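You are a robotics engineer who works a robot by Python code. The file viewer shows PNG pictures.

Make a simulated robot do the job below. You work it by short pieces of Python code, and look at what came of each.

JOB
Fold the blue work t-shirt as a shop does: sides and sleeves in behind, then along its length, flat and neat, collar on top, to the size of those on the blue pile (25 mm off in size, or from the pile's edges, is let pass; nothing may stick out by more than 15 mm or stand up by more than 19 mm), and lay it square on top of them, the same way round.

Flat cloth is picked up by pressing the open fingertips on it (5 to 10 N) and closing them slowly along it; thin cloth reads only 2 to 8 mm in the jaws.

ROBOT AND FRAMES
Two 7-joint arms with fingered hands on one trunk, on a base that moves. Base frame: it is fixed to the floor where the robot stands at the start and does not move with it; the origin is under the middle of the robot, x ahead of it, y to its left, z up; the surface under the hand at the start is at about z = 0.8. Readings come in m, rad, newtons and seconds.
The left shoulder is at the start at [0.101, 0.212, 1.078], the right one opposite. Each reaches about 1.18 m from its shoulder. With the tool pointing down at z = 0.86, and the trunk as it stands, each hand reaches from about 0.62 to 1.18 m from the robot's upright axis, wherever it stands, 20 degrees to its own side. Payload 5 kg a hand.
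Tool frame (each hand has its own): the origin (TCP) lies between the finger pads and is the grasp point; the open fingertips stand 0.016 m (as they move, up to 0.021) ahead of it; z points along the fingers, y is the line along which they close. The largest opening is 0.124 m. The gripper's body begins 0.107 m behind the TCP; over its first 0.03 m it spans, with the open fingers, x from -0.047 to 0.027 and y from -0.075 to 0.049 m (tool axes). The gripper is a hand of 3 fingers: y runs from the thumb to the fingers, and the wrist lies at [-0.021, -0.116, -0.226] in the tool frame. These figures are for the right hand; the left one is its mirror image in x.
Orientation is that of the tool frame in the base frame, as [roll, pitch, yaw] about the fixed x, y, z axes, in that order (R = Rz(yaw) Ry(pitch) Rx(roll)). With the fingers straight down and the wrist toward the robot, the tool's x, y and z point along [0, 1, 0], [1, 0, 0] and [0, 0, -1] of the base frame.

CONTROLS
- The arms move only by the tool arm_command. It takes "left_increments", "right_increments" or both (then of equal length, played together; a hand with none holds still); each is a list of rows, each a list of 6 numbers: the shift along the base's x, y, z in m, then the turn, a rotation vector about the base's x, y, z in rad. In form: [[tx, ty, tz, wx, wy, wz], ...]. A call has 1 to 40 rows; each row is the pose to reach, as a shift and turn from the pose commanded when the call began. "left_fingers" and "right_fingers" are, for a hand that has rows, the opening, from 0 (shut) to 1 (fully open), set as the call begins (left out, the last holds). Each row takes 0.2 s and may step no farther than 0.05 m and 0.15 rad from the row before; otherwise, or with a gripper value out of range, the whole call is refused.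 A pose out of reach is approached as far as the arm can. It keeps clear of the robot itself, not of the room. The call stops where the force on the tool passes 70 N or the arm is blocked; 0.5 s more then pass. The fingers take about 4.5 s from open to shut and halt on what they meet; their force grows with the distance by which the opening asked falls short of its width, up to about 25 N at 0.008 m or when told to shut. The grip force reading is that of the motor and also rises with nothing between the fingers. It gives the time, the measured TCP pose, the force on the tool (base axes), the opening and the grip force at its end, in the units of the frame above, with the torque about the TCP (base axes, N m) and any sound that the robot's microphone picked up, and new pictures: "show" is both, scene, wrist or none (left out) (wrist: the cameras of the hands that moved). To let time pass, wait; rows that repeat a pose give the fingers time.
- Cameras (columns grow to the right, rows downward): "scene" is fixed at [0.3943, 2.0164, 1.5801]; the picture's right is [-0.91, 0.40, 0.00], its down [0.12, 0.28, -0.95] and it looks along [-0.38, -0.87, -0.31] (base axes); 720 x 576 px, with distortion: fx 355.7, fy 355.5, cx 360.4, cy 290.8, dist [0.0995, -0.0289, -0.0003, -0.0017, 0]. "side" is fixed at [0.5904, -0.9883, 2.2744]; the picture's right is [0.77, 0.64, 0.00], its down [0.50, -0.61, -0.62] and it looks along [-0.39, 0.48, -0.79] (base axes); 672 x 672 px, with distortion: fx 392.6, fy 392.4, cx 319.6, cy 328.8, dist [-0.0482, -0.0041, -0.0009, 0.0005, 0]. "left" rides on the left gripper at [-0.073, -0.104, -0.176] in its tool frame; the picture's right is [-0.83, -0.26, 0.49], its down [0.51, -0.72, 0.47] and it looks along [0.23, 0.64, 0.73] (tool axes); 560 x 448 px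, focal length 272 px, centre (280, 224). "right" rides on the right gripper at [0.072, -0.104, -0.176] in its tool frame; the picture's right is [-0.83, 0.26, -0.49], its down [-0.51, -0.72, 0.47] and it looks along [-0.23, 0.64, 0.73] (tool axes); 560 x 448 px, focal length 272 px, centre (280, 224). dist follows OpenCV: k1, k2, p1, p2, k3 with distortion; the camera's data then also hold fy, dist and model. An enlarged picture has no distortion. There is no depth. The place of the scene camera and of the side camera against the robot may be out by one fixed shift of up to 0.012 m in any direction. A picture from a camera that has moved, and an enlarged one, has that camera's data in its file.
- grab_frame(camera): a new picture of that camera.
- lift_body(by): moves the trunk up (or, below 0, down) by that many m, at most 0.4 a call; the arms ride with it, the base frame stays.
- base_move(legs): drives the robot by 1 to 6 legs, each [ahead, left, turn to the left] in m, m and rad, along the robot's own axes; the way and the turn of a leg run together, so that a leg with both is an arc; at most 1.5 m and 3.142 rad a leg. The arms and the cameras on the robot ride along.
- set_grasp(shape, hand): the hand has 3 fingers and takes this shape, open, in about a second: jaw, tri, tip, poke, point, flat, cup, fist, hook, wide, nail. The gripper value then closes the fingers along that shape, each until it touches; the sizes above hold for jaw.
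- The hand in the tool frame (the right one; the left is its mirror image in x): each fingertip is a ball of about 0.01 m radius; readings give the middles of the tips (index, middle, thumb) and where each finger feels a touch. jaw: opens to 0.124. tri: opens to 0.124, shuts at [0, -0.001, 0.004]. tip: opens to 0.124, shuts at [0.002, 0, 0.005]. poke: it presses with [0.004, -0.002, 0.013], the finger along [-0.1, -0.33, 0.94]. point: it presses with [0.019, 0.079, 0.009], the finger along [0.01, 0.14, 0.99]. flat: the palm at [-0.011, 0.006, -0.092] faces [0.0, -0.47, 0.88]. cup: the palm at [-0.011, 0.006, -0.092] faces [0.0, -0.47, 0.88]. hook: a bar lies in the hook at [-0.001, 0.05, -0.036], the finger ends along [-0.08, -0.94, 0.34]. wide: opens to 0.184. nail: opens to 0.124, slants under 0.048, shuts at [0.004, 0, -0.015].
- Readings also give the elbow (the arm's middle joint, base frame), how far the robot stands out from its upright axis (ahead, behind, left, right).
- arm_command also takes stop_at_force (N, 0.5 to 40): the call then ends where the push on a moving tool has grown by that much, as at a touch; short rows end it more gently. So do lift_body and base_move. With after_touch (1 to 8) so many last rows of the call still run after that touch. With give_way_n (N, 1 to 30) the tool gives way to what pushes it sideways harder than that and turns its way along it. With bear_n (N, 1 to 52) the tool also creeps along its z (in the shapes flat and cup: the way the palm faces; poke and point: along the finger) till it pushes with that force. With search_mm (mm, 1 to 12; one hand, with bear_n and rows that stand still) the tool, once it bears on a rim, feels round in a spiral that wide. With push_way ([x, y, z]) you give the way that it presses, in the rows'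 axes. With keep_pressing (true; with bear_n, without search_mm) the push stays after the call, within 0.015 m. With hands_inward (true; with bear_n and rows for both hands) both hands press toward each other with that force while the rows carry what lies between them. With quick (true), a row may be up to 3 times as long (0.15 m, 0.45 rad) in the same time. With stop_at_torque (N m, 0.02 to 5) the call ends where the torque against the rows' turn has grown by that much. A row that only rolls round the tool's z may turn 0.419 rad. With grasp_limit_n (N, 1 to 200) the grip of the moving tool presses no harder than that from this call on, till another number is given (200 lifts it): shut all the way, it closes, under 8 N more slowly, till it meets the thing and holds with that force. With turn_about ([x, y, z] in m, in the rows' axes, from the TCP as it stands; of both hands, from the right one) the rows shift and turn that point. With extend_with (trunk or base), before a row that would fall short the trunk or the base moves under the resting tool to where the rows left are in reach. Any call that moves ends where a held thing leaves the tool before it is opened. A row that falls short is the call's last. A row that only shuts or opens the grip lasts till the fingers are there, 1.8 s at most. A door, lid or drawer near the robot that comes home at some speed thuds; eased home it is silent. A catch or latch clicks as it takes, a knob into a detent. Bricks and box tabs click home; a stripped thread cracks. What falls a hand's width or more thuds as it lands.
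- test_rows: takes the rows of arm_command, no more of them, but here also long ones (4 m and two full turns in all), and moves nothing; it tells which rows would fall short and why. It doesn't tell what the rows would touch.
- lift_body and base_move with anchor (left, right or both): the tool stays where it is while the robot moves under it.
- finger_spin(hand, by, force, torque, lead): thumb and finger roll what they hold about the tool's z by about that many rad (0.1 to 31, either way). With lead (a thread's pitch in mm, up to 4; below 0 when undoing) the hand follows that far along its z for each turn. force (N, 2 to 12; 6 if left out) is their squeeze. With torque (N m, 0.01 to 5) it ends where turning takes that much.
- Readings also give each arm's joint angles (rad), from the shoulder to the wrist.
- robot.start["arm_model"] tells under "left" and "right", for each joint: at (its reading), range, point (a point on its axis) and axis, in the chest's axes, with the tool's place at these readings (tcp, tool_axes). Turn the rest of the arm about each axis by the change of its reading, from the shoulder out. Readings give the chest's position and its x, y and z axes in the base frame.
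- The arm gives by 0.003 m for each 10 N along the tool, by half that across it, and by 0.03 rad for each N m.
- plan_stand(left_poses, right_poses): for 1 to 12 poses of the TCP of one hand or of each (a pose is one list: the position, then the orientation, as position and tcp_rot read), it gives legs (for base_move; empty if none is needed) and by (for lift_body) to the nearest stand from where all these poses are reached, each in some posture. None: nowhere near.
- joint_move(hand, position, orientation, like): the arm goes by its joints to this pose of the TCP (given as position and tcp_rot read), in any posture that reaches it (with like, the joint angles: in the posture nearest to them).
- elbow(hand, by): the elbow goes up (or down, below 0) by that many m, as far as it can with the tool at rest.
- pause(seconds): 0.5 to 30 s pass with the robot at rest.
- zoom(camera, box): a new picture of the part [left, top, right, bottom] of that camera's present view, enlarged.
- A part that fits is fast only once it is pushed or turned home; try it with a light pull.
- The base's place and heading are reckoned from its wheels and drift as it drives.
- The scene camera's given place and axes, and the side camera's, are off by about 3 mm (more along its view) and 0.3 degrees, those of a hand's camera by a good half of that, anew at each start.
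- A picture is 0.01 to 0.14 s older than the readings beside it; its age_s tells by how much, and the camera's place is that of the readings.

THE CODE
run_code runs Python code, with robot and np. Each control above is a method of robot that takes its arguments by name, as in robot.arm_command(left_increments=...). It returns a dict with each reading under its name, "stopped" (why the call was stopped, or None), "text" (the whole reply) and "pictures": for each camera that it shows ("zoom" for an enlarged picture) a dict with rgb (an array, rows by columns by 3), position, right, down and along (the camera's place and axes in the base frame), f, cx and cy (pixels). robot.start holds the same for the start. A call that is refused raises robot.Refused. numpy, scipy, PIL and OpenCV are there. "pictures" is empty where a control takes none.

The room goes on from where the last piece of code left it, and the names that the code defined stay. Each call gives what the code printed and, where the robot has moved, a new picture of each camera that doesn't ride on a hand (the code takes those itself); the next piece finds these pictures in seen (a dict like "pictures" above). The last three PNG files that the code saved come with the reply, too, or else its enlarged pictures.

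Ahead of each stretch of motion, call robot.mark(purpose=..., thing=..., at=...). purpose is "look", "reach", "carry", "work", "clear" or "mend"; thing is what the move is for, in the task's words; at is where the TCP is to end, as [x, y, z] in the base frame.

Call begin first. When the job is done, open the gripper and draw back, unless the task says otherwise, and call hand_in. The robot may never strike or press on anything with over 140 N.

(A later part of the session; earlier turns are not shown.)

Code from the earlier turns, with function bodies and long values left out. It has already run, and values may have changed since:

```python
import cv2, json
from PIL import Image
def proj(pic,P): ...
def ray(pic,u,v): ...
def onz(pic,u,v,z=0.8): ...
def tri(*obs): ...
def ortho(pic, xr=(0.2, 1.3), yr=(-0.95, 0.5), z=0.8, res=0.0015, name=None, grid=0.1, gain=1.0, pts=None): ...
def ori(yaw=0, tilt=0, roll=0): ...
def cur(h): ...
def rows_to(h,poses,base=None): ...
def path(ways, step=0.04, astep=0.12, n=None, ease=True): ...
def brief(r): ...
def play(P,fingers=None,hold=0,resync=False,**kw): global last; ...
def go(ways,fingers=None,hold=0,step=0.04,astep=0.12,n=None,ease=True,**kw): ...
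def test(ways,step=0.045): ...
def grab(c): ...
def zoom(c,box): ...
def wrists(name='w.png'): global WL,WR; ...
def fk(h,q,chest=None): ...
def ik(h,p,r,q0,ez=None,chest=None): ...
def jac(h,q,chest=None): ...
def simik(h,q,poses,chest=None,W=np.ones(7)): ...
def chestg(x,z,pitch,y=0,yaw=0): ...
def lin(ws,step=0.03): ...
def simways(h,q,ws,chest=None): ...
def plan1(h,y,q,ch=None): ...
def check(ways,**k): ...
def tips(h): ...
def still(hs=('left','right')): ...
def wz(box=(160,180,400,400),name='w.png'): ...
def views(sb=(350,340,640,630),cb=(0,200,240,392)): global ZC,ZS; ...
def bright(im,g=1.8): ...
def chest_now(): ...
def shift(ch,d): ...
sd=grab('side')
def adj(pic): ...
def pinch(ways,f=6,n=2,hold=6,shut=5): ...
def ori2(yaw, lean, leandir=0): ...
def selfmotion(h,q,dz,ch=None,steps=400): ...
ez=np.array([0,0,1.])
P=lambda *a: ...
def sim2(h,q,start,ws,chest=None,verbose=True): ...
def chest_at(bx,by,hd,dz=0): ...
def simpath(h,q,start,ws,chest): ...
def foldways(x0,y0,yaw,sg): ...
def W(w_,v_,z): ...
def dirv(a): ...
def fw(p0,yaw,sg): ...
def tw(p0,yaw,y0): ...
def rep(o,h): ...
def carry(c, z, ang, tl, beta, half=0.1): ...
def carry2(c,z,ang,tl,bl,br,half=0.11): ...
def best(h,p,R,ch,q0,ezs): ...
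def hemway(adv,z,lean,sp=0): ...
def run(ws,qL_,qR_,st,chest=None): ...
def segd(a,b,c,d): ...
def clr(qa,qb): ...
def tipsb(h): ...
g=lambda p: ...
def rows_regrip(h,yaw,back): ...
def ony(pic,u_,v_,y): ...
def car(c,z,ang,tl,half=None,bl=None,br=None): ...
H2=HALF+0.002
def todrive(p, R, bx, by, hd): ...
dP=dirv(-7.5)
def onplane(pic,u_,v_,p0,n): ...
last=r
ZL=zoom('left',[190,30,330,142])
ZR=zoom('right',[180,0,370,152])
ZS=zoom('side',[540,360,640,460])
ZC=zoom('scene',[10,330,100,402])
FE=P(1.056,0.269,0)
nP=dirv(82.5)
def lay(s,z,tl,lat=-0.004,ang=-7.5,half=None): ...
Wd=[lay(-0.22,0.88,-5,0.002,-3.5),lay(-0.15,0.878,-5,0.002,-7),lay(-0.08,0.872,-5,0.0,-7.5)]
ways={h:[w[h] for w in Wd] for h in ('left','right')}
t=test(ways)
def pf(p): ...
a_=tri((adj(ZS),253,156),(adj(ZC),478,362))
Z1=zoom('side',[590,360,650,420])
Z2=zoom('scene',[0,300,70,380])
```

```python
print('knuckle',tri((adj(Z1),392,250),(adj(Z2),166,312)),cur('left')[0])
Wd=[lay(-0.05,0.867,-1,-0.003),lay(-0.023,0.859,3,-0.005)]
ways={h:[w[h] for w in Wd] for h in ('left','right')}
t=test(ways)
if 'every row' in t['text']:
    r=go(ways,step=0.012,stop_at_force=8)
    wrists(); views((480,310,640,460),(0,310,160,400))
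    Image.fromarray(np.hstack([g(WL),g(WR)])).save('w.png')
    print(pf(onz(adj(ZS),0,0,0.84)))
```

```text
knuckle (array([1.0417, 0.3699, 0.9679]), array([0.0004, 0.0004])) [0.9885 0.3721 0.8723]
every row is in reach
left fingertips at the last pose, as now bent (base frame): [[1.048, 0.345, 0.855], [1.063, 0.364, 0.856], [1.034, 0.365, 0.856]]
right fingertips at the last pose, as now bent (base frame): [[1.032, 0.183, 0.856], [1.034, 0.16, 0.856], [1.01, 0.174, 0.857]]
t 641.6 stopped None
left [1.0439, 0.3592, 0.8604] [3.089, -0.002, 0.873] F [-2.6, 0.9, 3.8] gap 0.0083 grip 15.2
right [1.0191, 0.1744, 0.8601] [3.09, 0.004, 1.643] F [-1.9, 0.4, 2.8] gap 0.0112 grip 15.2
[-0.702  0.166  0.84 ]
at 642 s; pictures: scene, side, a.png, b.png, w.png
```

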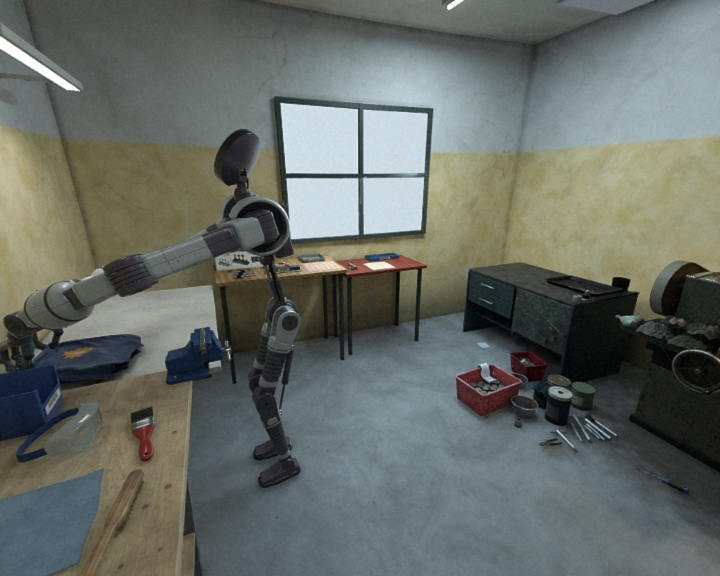

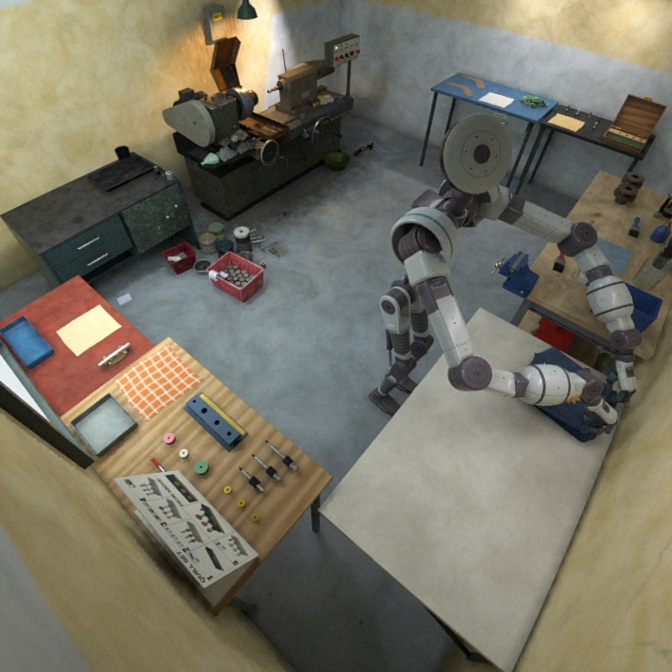

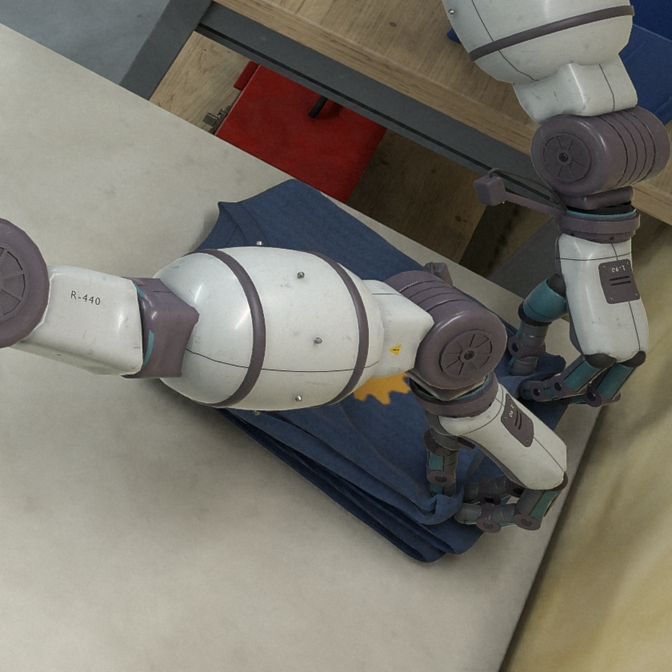

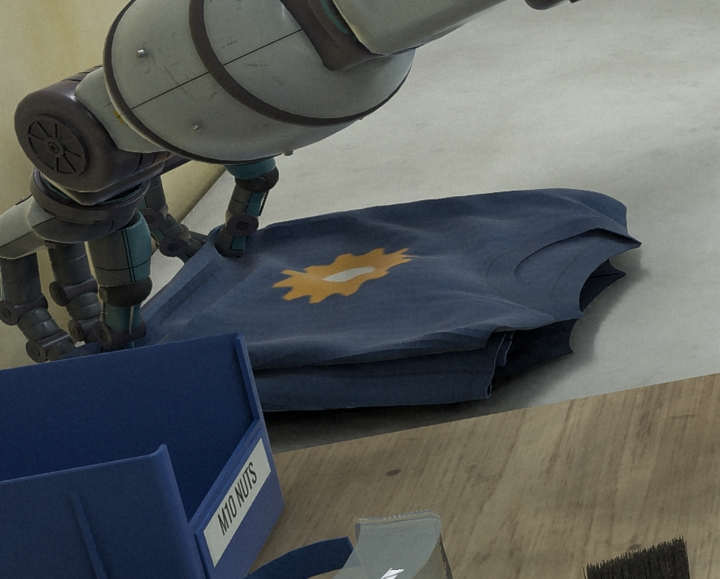

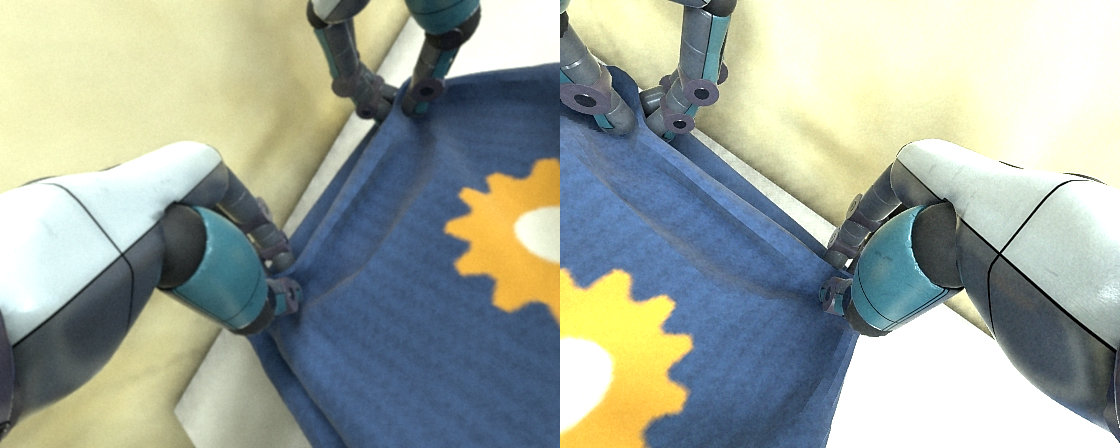

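```python
robot.mark(purpose='clear',thing='blue work t-shirt',at=[0.72,0.10,0.98])
cmd={h:cur(h) for h in ('left','right')}
PP={h:[(cmd[h][0]+ez*dz+dP*ds,cmd[h][1]) for dz,ds in [(0.002,0.001),(0.004,0.003),(0.006,0.004),(0.012,0.005),(0.025,0.005),(0.045,0.0)]] for h in cmd}
sv=dict(cmd); cmd={h:PP[h][-1] for h in PP}
P2=path({'left':[((0.97,0.42,0.96),ori(-35,5)),((0.78,0.47,1.0),ori(-35,5))],'right':[((0.93,0.13,0.96),ori(8,5)),((0.70,0.09,1.0),ori(25,5))]},step=0.04)
cmd=sv
PP={h:PP[h]+P2[h][1:] for h in PP}
t=robot.test_rows(**{h+'_increments':rows_to(h,PP[h],cmd[h]) for h in PP}); print(t['text'])
for h in PP:
    o=simik(h,last[h+'_joint angles'],PP[h]); print(h,o[-1][1].round(2),o[-1][0].round(2),fk(h,o[-1][0])[2][5].round(2))
if 'every row' in t['text']:
    r=play(PP,fingers=0.2)
    wrists(); views((500,330,635,460),(20,315,160,400))
    Image.fromarray(np.hstack([g(WL),g(WR)])).save('w.png')
```

```text
every row is in reach
left fingertips at the last pose, as now bent (base frame): [[0.786, 0.456, 0.995], [0.799, 0.476, 0.996], [0.769, 0.474, 0.996]]
right fingertips at the last pose, as now bent (base frame): [[0.709, 0.103, 0.996], [0.72, 0.082, 0.996], [0.692, 0.086, 0.996]]
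left [0.44 0.91 1.36] [ 1.76  1.06 -1.95  2.08  0.9  -0.63  0.74] [0.68 0.56 1.21]
right [ 0.34 -0.35  1.25] [ 1.03  1.21 -1.17  2.31  0.71 -0.95  0.79] [0.59 0.01 1.21]
t 645.6 stopped None
left [0.7806, 0.4703, 0.9988] [3.051, 0.005, 0.963] F [-0.4, 0.3, -0.2] gap 0.027 grip 0.0
right [0.7008, 0.0899, 0.9985] [3.053, 0.002, 2.007] F [-0.5, -0.5, 0.4] gap 0.0241 grip 0.0
at 646 s; pictures: scene, side, a.png, b.png, w.png
```

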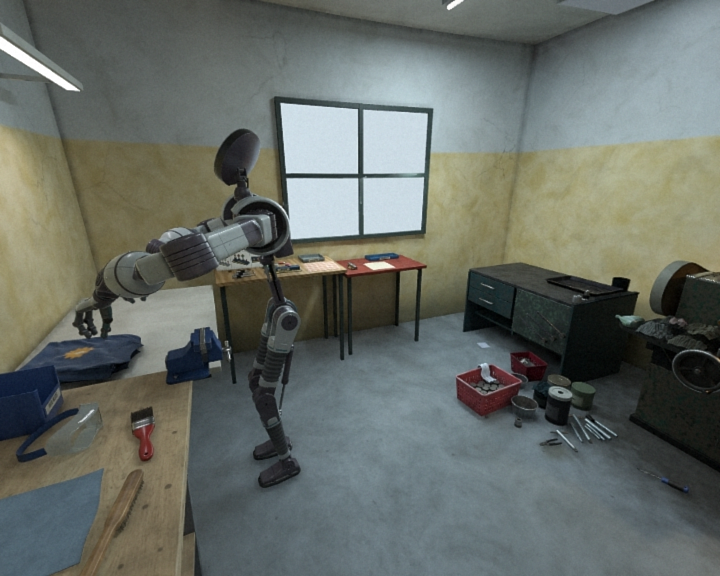

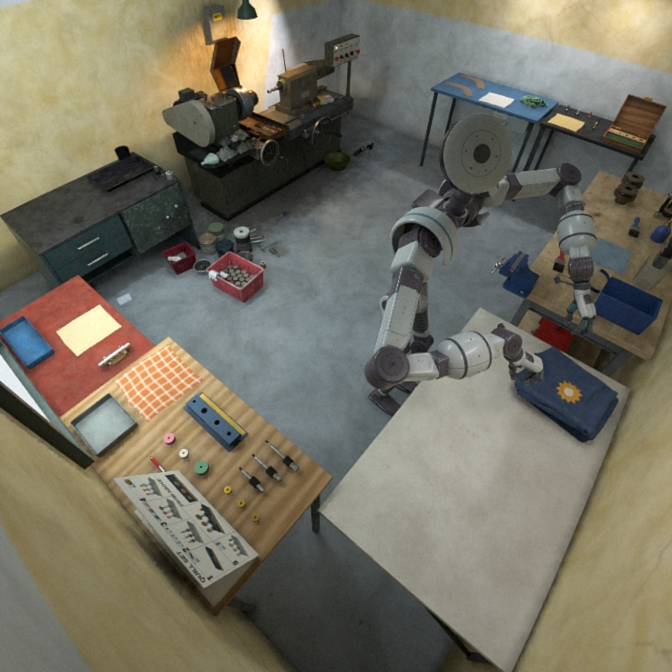

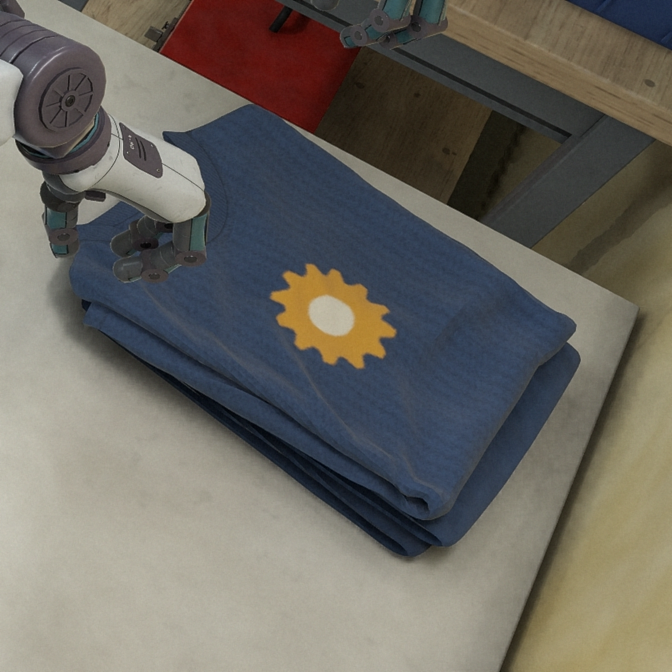

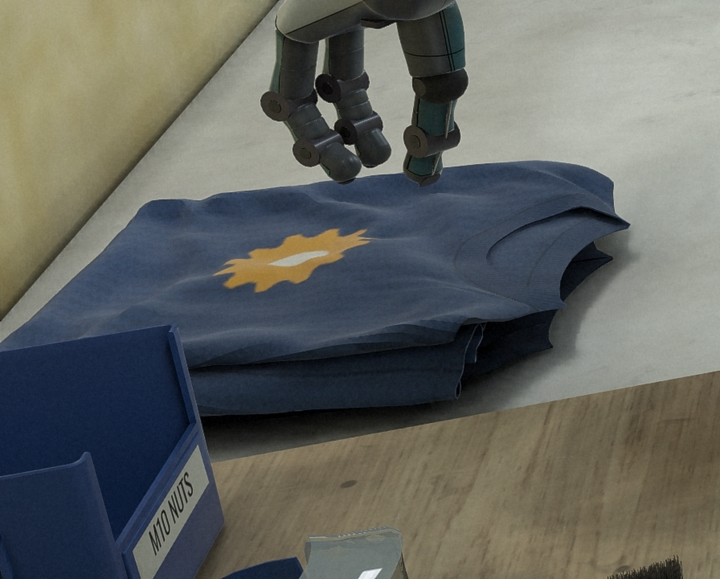

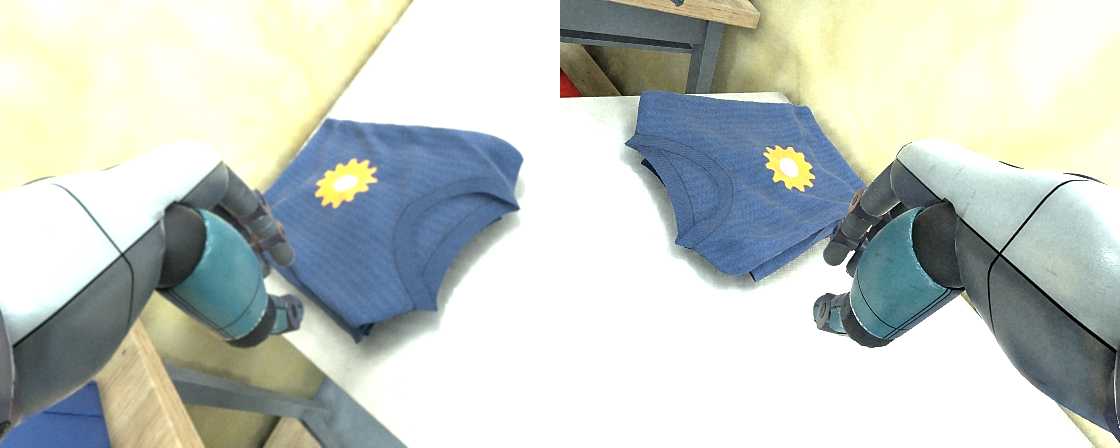

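```python
ZL=zoom('left',[255,100,535,350]); ZR=zoom('right',[50,75,320,300])
g2=lambda p,k=1.4:np.clip(p['rgb']*k,0,255).astype(np.uint8)
Image.fromarray(np.hstack([cv2.resize(g2(ZL),None,fx=1.5,fy=1.5),cv2.resize(g2(ZR),None,fx=1.5,fy=1.5)])).save('w.png')
def portho(pic,z,res=0.0008,sr=(-0.42,0.06),lr=(-0.21,0.21),gain=1.4):
    ss=np.arange(sr[1],sr[0],-res); ls=np.arange(lr[1],lr[0],-res); S_,L_=np.meshgrid(ss,ls,indexing='ij')
    X=FE[None,None]+S_[...,None]*dP+L_[...,None]*nP; X[...,2]=z
    uv=proj(pic,X).astype(np.float32); im=np.clip(cv2.remap(pic['rgb'],uv[...,0],uv[...,1],cv2.INTER_CUBIC)*gain,0,255).astype(np.uint8)
    px=lambda s,l:(int(round((lr[1]-l)/res)),int(round((sr[1]-s)/res)))
    ov=im.copy()
    for l in np.arange(-0.2,0.201,0.05): cv2.line(ov,px(sr[0],l),px(sr[1],l),(255,255,0),1); cv2.putText(im,f'{l:.2f}',(px(0,l)[0]+2,12),0,0.4,(255,0,0),1)
    for s in np.arange(-0.4,0.051,0.05): cv2.line(ov,px(s,lr[0]),px(s,lr[1]),(255,255,0),1); cv2.putText(im,f'{s:.2f}',(2,px(s,0)[1]-2),0,0.4,(255,0,0),1)
    im=cv2.addWeighted(ov,0.25,im,0.75,0)
    cv2.rectangle(im,px(0,0.136),px(-0.354,-0.136),(255,0,0),1)
    return im
Image.fromarray(np.hstack([portho(ZL,0.845),portho(ZR,0.845),portho(adj(ZS),0.845)])).save('o1.png')
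```

```text
at 646 s; pictures: w.png, o1.png
```

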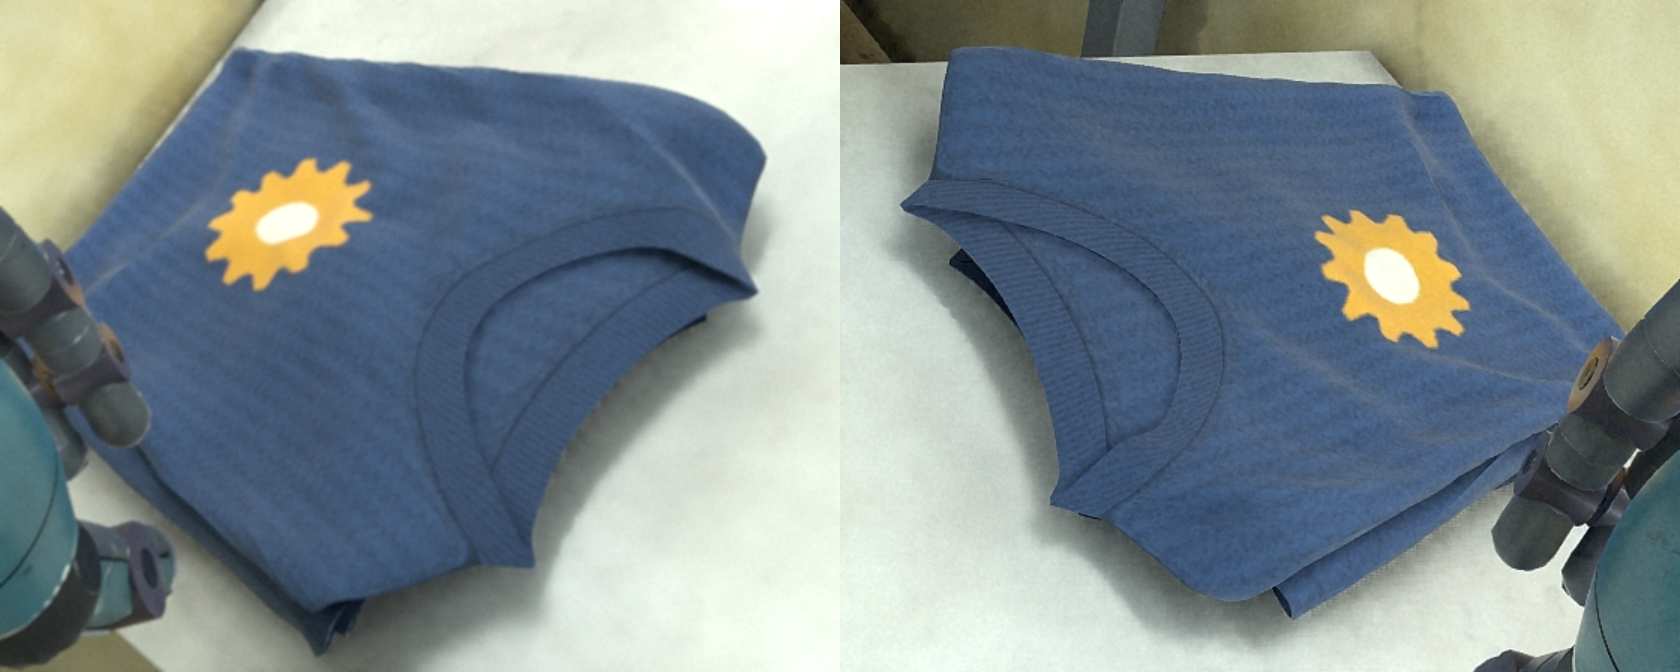

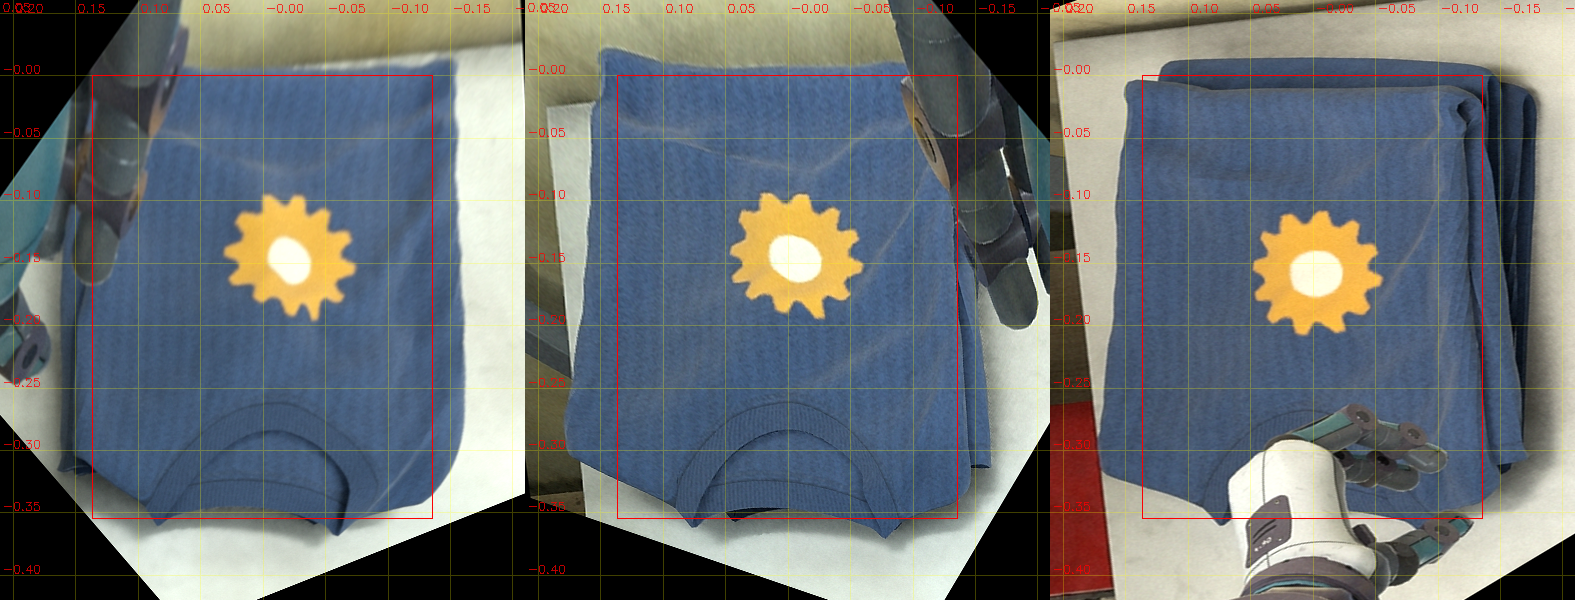

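```python
L_=lambda x,y:(ZL,x/1.5,y/1.5); R_=lambda x,y:(ZR,(x-840)/1.5,y/1.5); S_=lambda x,y:(adj(ZS),x,y); C_=lambda x,y:(adj(ZC),x,y)
pts_={'logo w':[L_(287,222),R_(1391,276)],'logo f':[S_(331,315),C_(298,260)],'Ltip':[L_(533,567),R_(901,206)],'Ltip f':[S_(162,132),C_(562,306)],'Rtip':[L_(757,293),R_(1051,503)],
'Lsh':[L_(313,612),R_(953,47)],'Lsh f':[S_(250,104),C_(462,322)],'Lhem':[L_(318,657),C_(460,398)],'Rhem':[R_(1295,617),S_(85,325)],'Rsh':[L_(767,157),R_(1225,598)],'Rsh f':[S_(70,275),C_(613,183)],
'FL':[R_(1443,93),S_(575,325)],'FR':[L_(240,47),S_(445,508),C_(150,201)],'pile Ltip':[R_(950,265),C_(556,311)],'pile Rtip':[L_(706,320),C_(612,259)],'neck front':[L_(480,305),R_(1160,287)]}
for k,o in pts_.items():
    p_,e_=tri(*o); print(k,pf(p_),e_)
print('L hem edge',[pf(tri(L_(*a),C_(*b))[0]) for a,b in [((200,545),(300,405))]])
```

```text
logo w [-0.16  -0.015  0.857] [0.0002 0.0002]
logo f [-0.159 -0.011  0.854] [0.0004 0.0004]
Ltip [-0.359  0.083  0.838] [0.0002 0.0002]
Ltip f [-0.359  0.084  0.834] [0.0016 0.0016]
Rtip [-0.365 -0.07   0.829] [0.0001 0.0001]
Lsh [-0.313  0.151  0.865] [0.0003 0.0003]
Lsh f [-0.317  0.149  0.862] [0.001 0.001]
Lhem [-0.307  0.165  0.811] [0.003 0.003]
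Rhem [-0.304 -0.159  0.828] [0. 0.]
Rsh [-0.334 -0.139  0.834] [0.0055 0.0055]
Rsh f [-0.341 -0.132  0.84 ] [0.0015 0.0015]
FL [-0.009  0.128  0.863] [0.0002 0.0002]
FR [-0.018 -0.132  0.867] [0.0039 0.0036 0.0009]
pile Ltip [-0.347  0.063  0.82 ] [0.0011 0.0011]
pile Rtip [-0.349 -0.069  0.798] [0.0005 0.0005]
neck front [-0.291 -0.002  0.865] [0.0009 0.0009]
L hem edge [array([-0.218,  0.162,  0.818])]
at 646 s; pictures: none, as the robot has not moved
```

```python
ortho(adj(robot.start['pictures']['side']) if 'side' in robot.start.get('pictures',{}) else adj(sd),(0.3,1.15),(-0.75,0.2),z=0.803,res=0.0012,name='o1.png',grid=0.05,gain=1.3)
Z1=zoom('scene',[85,360,135,392]); Z2=zoom('left',[335,305,395,353]); Z3=zoom('right',[165,240,235,296])
Image.fromarray(g2(Z1,2.8)).save('b.png'); Image.fromarray(np.hstack([g2(Z2,2.5),g2(Z3,2.2)])).save('w.png')
```

```text
at 646 s; pictures: o1.png, b.png, w.png
```

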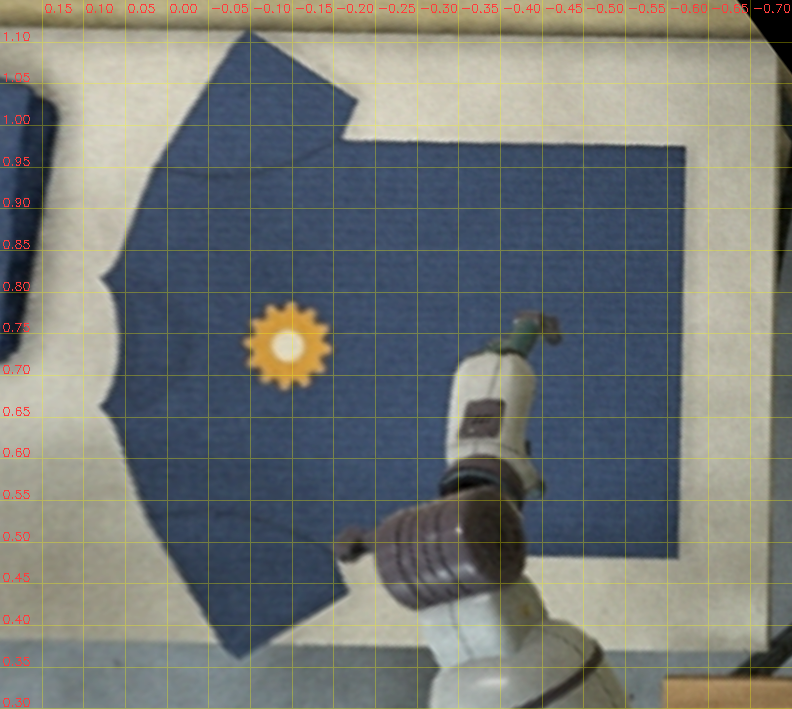

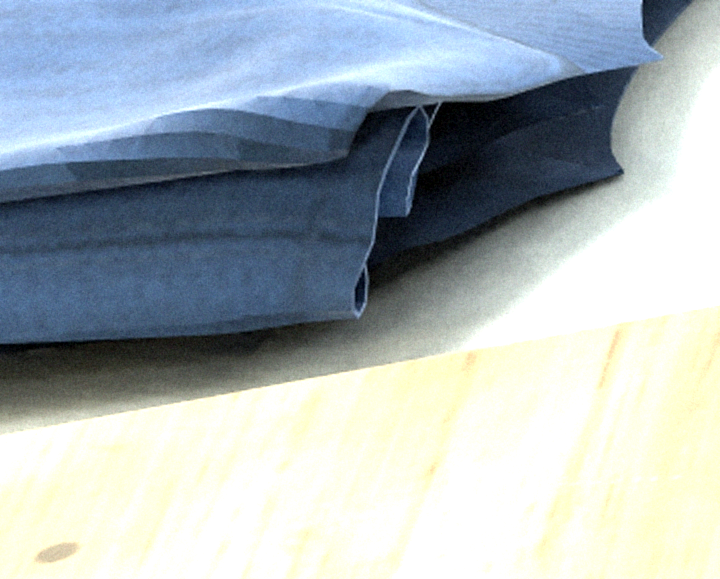

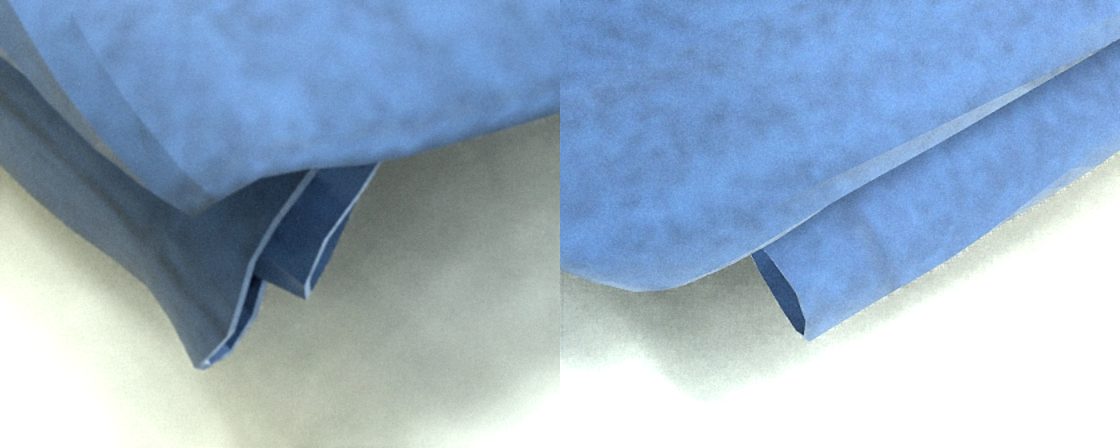

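```python
def W(s,l,z): 
    p=FE+dP*s+nP*l; p[2]=z; return p
robot.mark(purpose='mend',thing='blue work t-shirt',at=list(W(-0.37,0.10,0.89).round(3)))
r=robot.set_grasp(shape='flat',hand='right'); last=r; print(r['right_fingertips'],r['right_finger_gap'],r['right_position'])
S=grab('side'); C=grab('scene')
print('bin',tri((adj(S),598,291),(adj(C),55,366)))
Z1=zoom('side',[470,300,570,400]); Image.fromarray(Z1['rgb']).save('a.png')
Z2=zoom('scene',[60,280,160,360]); Image.fromarray(Z2['rgb']).save('b.png')
Image.fromarray(grab('right')['rgb']).save('w.png')
qL=np.array(last['left_joint angles']); qR=np.array(last['right_joint angles'])
for yaw in (-70,-85,-97):
    print(yaw); sim2('left',qL,cur('left'),[(W(-0.285,0.135,0.92),ori(yaw,5)),(W(-0.285,0.135,0.858),ori(yaw,5))])
```

```text
[[0.0161, 0.1156, -0.0269], [-0.0145, 0.1246, -0.0169], [0.0587, 0.0666, -0.0574]] 0.1192 [0.7011, 0.0899, 0.9989]
bin (array([0.8115, 0.7544, 1.018 ]), array([0.0109, 0.0109]))
-70
   l [0.79 0.44 0.92] q [ 1.68  0.91 -2.01  1.78  1.91 -0.45 -0.68] el [0.5  0.86 1.34] minz 1.34 wr [0.77 0.57 1.13] err 0.0
   l [0.79 0.44 0.86] q [ 1.58  0.87 -2.    1.71  1.93 -0.39 -0.76] el [0.5  0.85 1.3 ] minz 1.3 wr [0.77 0.57 1.07] err 0.0
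-85
   l [0.79 0.44 0.92] q [ 1.59  0.88 -1.87  1.68  2.12 -0.68 -1.09] el [0.5  0.85 1.31] minz 1.31 wr [0.8  0.58 1.13] err 0.0
   l [0.79 0.44 0.86] q [ 1.49  0.84 -1.86  1.6   2.13 -0.63 -1.17] el [0.51 0.84 1.28] minz 1.28 wr [0.8  0.58 1.07] err 0.0
-97
   l [0.79 0.44 0.92] q [ 1.56  0.84 -1.81  1.6   2.2  -0.85 -1.31] el [0.52 0.84 1.3 ] minz 1.3 wr [0.83 0.57 1.13] err 0.0
   l [0.79 0.44 0.86] q [ 1.47  0.8  -1.82  1.52  2.21 -0.81 -1.4 ] el [0.52 0.83 1.27] minz 1.27 wr [0.83 0.57 1.07] err 0.0
at 647 s; pictures: scene, side, a.png, b.png, w.png
```

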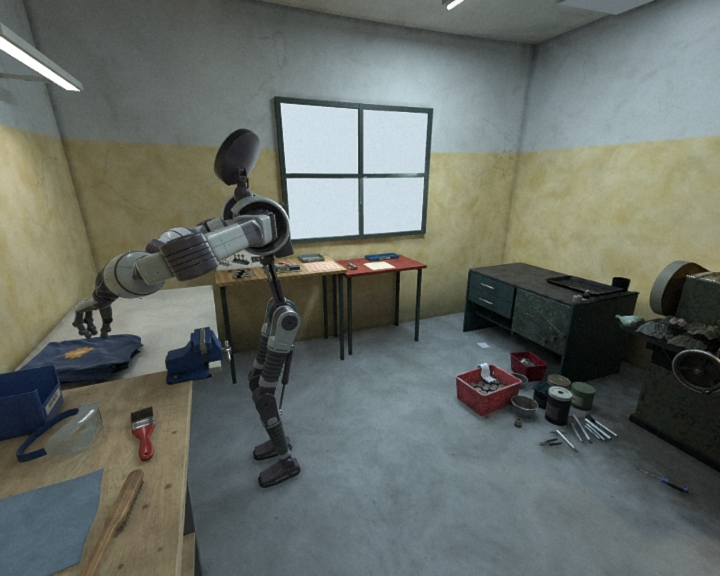

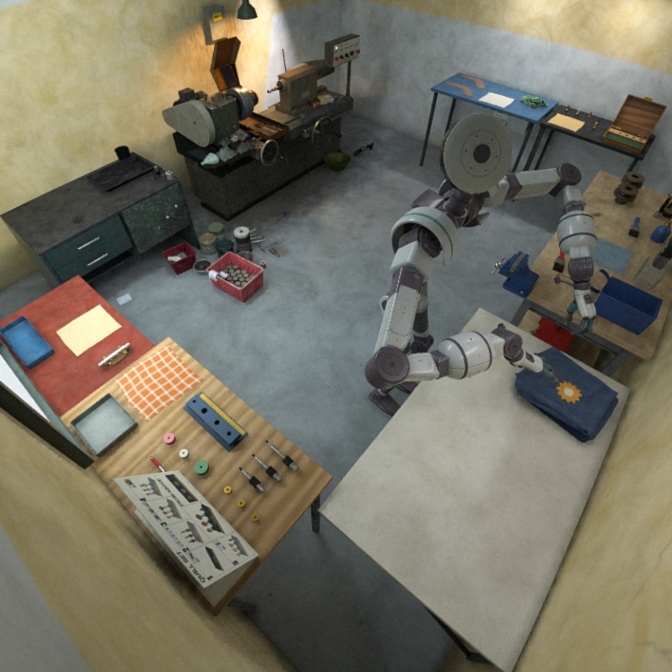

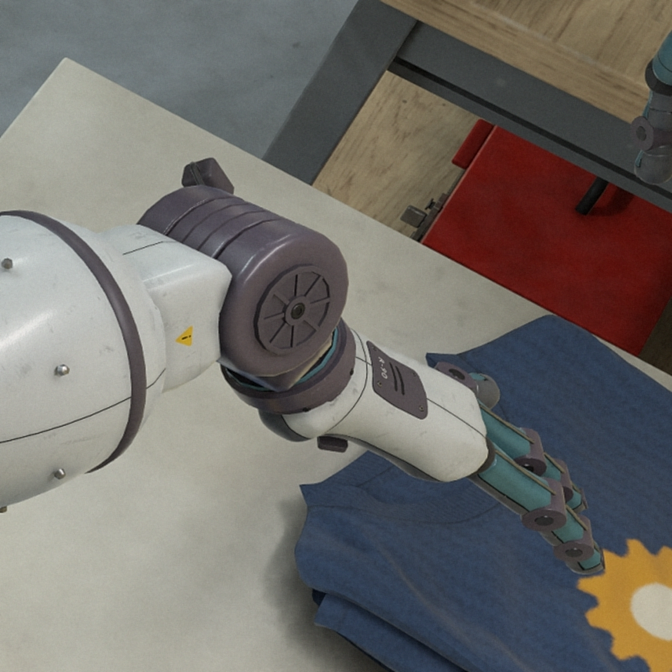

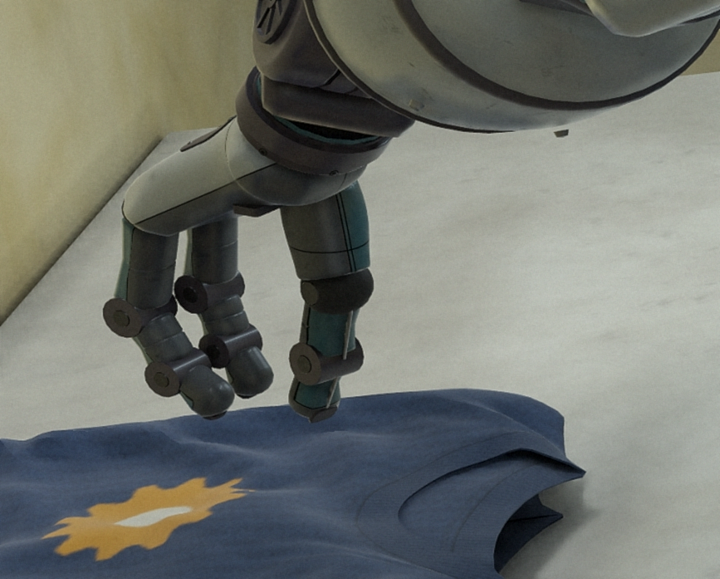

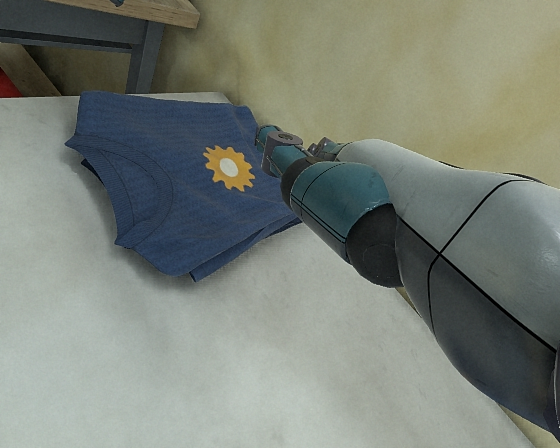

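```python
TM=np.array([-0.0145,0.1246,-0.0169]); TI=np.array([0.0161,0.1156,-0.0269]); TT=np.array([0.0587,0.0666,-0.0574])
def flat(s,l,z,yaw=5,tilt=25,roll=-5):
    R=ori(yaw,tilt,roll); return (W(s,l,z)-R.apply(TM),R)
p_,R_f=flat(-0.23,0.10,0.85)
for nm,t_ in dict(mid=TM,idx=TI,thumb=TT,knuckle=[0,0.04,-0.097],heel=[0,-0.065,-0.125],cam=[0.072,-0.104,-0.176],wrist=[-0.021,-0.116,-0.226]).items():
    q_=p_+R_f.apply(t_); print(nm,q_.round(3),pf(q_))
sim2('right',qR,cur('right'),[flat(-0.36,0.0,0.97,10,18),flat(-0.39,0.10,0.89),flat(-0.23,0.10,0.865),flat(-0.23,0.10,0.85),flat(-0.23,0.01,0.85)]);
```

```text
mid [0.841 0.398 0.85 ] [-0.23  0.1   0.85]
idx [0.826 0.428 0.853] [-0.249  0.128  0.853]
thumb [0.765 0.466 0.856] [-0.314  0.157  0.856]
knuckle [0.729 0.406 0.885] [-0.342  0.093  0.885]
heel [0.623 0.395 0.867] [-0.446  0.069  0.867]
cam [0.56  0.464 0.89 ] [-0.517  0.129  0.89 ]
wrist [0.536 0.373 0.938] [-0.529  0.035  0.938]
   r [0.59 0.31 0.91] q [ 0.72  0.62 -1.42  2.39 -0.31 -1.63  1.23] el [ 0.4  -0.17  1.02] minz 1.02 wr [0.41 0.27 1.09] err 0.0
   r [0.58 0.42 0.82] q [ 0.62  0.35 -1.55  2.06 -0.63 -1.63  1.36] el [ 0.38 -0.05  0.95] minz 0.95 wr [0.38 0.39 0.98] err 0.0
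   r [0.73 0.4  0.8 ] q [ 0.76  0.37 -1.43  1.83 -0.44 -1.37  1.39] el [ 0.44 -0.06  0.99] minz 0.96 wr [0.54 0.37 0.95] err 0.0
   r [0.73 0.4  0.78] q [ 0.75  0.37 -1.44  1.8  -0.46 -1.35  1.41] el [ 0.44 -0.06  0.99] minz 0.99 wr [0.54 0.37 0.94] err 0.0
   r [0.72 0.31 0.78] q [ 0.73  0.55 -1.43  1.92 -0.46 -1.3   1.44] el [ 0.41 -0.14  1.01] minz 0.99 wr [0.52 0.28 0.94] err 0.0
at 647 s; pictures: none, as the robot has not moved
```

```python
cmd={h:cur(h) for h in ('left','right')}
YD=-88
ways={'left':[(W(-0.288,0.145,0.96),ori(-62,5)),(W(-0.285,0.137,0.892),ori(YD,4))],'right':[flat(-0.37,0.0,0.97,12,17,-2),flat(-0.40,0.10,0.89)]}
t=test(ways); print(check(ways))
if 'every row' in t['text']:
    r=go(ways,fingers={'left':0.35},step=0.04)
    print(r['right_elbow'],r['left_elbow'],[pf(x) for x in tipsb('left')],[pf(x) for x in tipsb('right')])
    wrists(); Image.fromarray(np.hstack([g2(WL),g2(WR)])).save('w.png')
    ZC=zoom('scene',[60,315,180,400]); Image.fromarray(g2(ZC,1.7)).save('b.png')
```

```text
every row is in reach
left fingertips at the last pose, as now bent (base frame): [[0.783, 0.419, 0.888], [0.808, 0.42, 0.889], [0.791, 0.466, 0.887]]
right fingertips at the last pose, as now bent (base frame): [[0.658, 0.45, 0.893], [0.673, 0.42, 0.891], [0.596, 0.487, 0.897]]
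left elbow end [0.51 0.85 1.29] minz 1.29 y 0.85 0.91 q [ 1.54  0.86 -1.84  1.63  2.12 -0.71 -1.16] err 0.0
right elbow end [ 0.38 -0.05  0.95] minz 0.95 y -0.35 -0.05 q [ 0.6   0.35 -1.56  2.06 -0.64 -1.64  1.36] err 0.0
True
t 649.9 stopped None
left [0.7914, 0.4413, 0.8924] [3.07, -0.007, 0.03] F [-0.3, 0.5, 0.2] gap 0.0439 grip 0.0
right [0.5661, 0.4198, 0.8211] [2.703, 0.082, 1.658] F [-0.3, -0.3, 0.7] gap 0.0 grip 0.0
[0.3781, -0.0477, 0.951] [0.5078, 0.846, 1.2889] [array([-0.289,  0.104,  0.89 ]), array([-0.264,  0.108,  0.891]), array([-0.29 ,  0.169,  0.887])] [array([-0.418,  0.128,  0.898]), array([-0.397,  0.101,  0.898]), array([-0.481,  0.15 ,  0.899])]
at 650 s; pictures: scene, side, w.png, b.png
```

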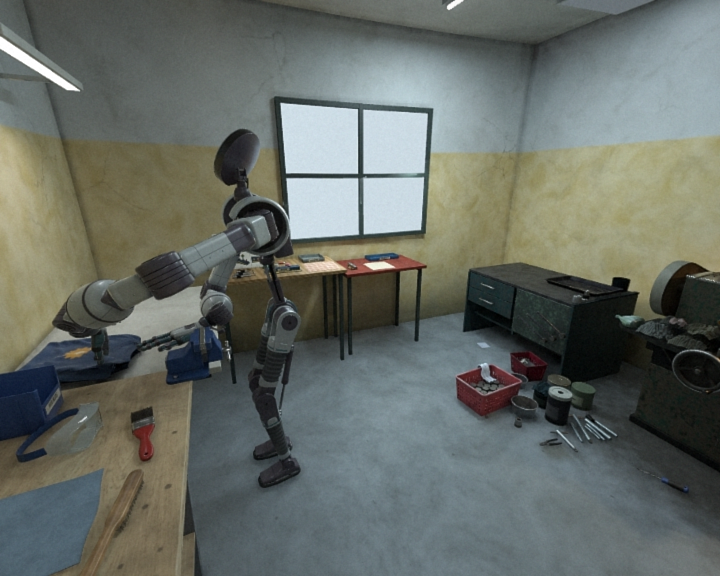

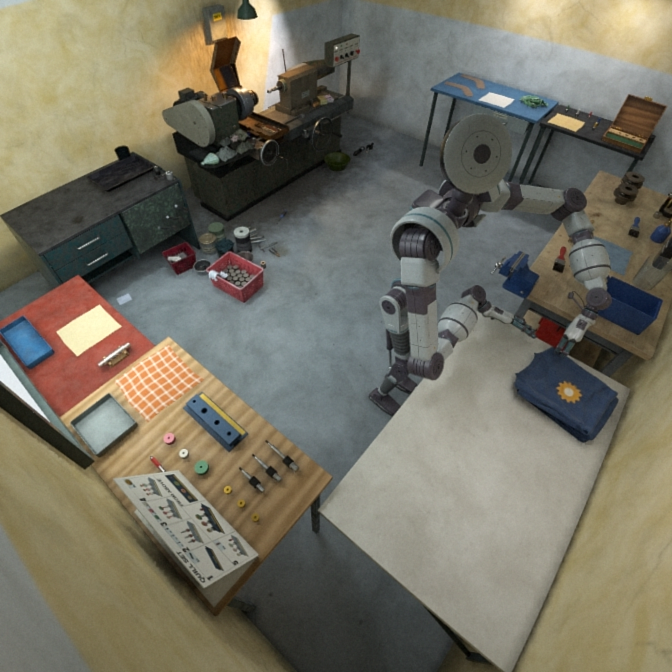

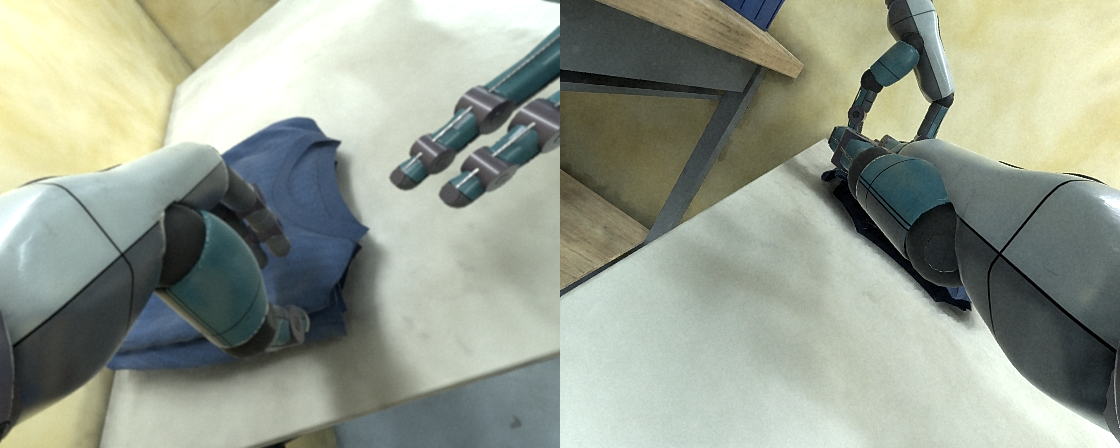

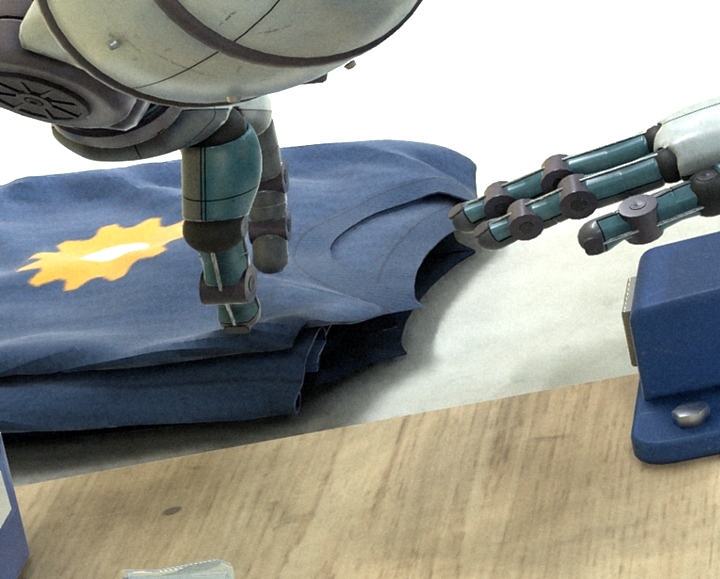

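```python
print(last['right_fingertips'])
robot.mark(purpose='mend',thing='blue work t-shirt',at=list(W(-0.283,0.125,0.86).round(3)))
r=go({'left':[(W(-0.283,0.137,0.859),ori(YD,4))]},step=0.012,stop_at_force=2.5)
print([pf(x) for x in tipsb('left')])
WL=grab('left'); A1=zoom('left',[210,215,390,375]); ZC=zoom('scene',[85,340,135,392])
Image.fromarray(g2(A1,1.9)).save('w.png'); Image.fromarray(g2(ZC,2.2)).save('b.png')
```

```text
[[0.0161, 0.1191, -0.0304], [-0.0146, 0.1313, -0.0228], [0.0513, 0.0694, -0.0581]]
t 652.0 stopped None
left [0.7934, 0.4413, 0.8587] [3.07, -0.007, 0.032] F [-0.4, 0.5, 0.6] gap 0.0439 grip 0.0
right [0.5661, 0.4198, 0.8212] [2.703, 0.082, 1.66] F [-0.2, -0.6, 0.8] gap 0.0 grip 0.0
[array([-0.287,  0.104,  0.856]), array([-0.262,  0.108,  0.857]), array([-0.288,  0.169,  0.854])]
at 652 s; pictures: scene, side, w.png, b.png
```

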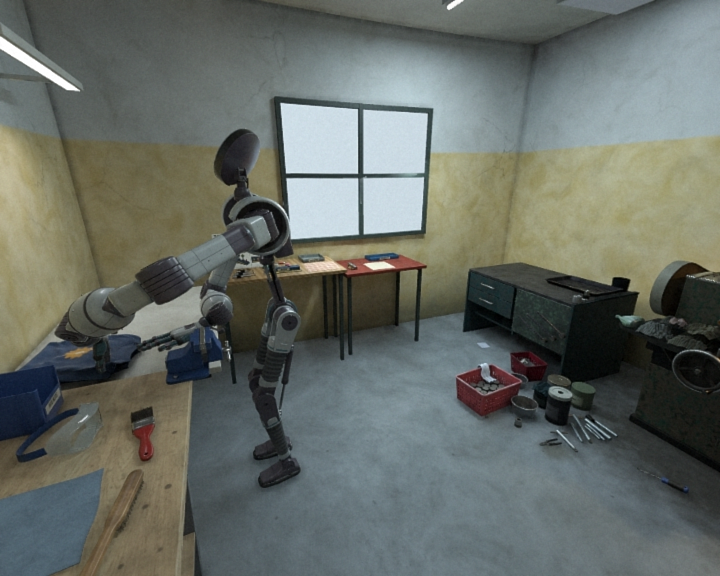

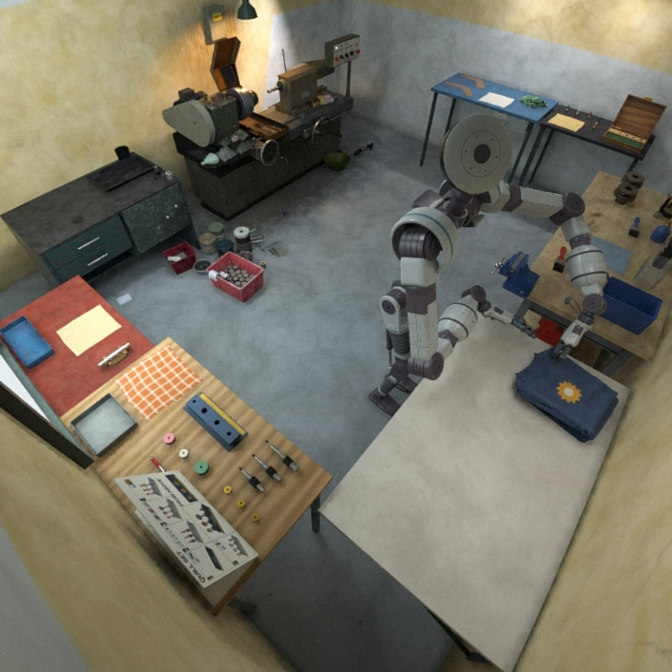

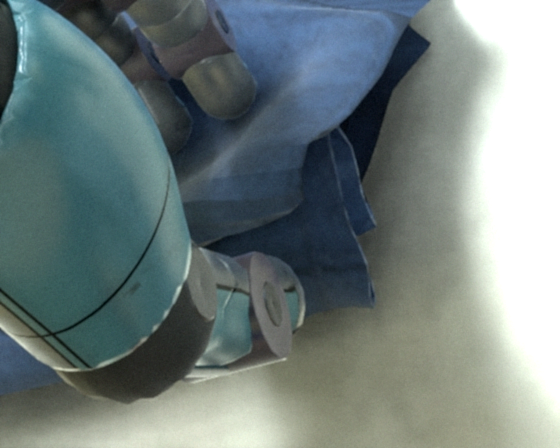

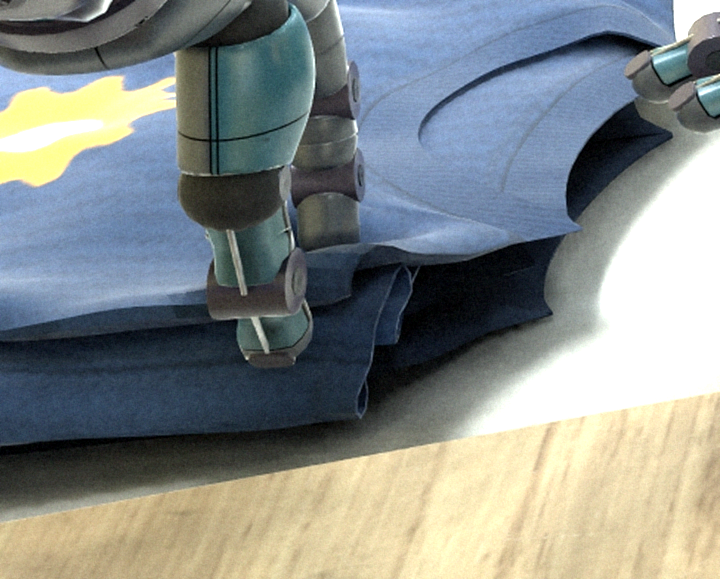

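```python
PP={'left':[(W(-0.283,0.137-0.010*k/7,0.859-0.002*k/7),ori(YD,4+3*k/7)) for k in range(1,8)]}
r=play(PP,fingers=0.0,hold=3)
print(r['left_fingertips'])
ZC=zoom('scene',[85,340,135,392]); Image.fromarray(g2(ZC,2.2)).save('a.png')
if r['left_finger_gap']>0.001:
    r=go({'left':[(W(-0.282,0.124,0.885),ori(YD,5)),(W(-0.272,0.105,0.935),ori(YD,0))]},step=0.015)
wrists(); Image.fromarray(np.hstack([g2(WL,1.7),g2(WR,1.7)])).save('w.png')
ZC=zoom('scene',[55,320,155,400]); Image.fromarray(g2(ZC,2.2)).save('b.png')
```

```text
t 654.4 stopped None
left [0.7919, 0.4313, 0.8581] [3.021, -0.003, 0.03] F [-0.2, -0.2, 3.8] gap 0.0 grip 12.9
right [0.5658, 0.4196, 0.8211] [2.704, 0.081, 1.661] F [-0.2, -0.7, 0.8] gap 0.0 grip 0.1
[[-0.0094, 0.0082, 0.0061], [0.0157, 0.0136, 0.0054], [0.0012, -0.014, 0.0039]]
at 655 s; pictures: scene, side, a.png, w.png, b.png
```

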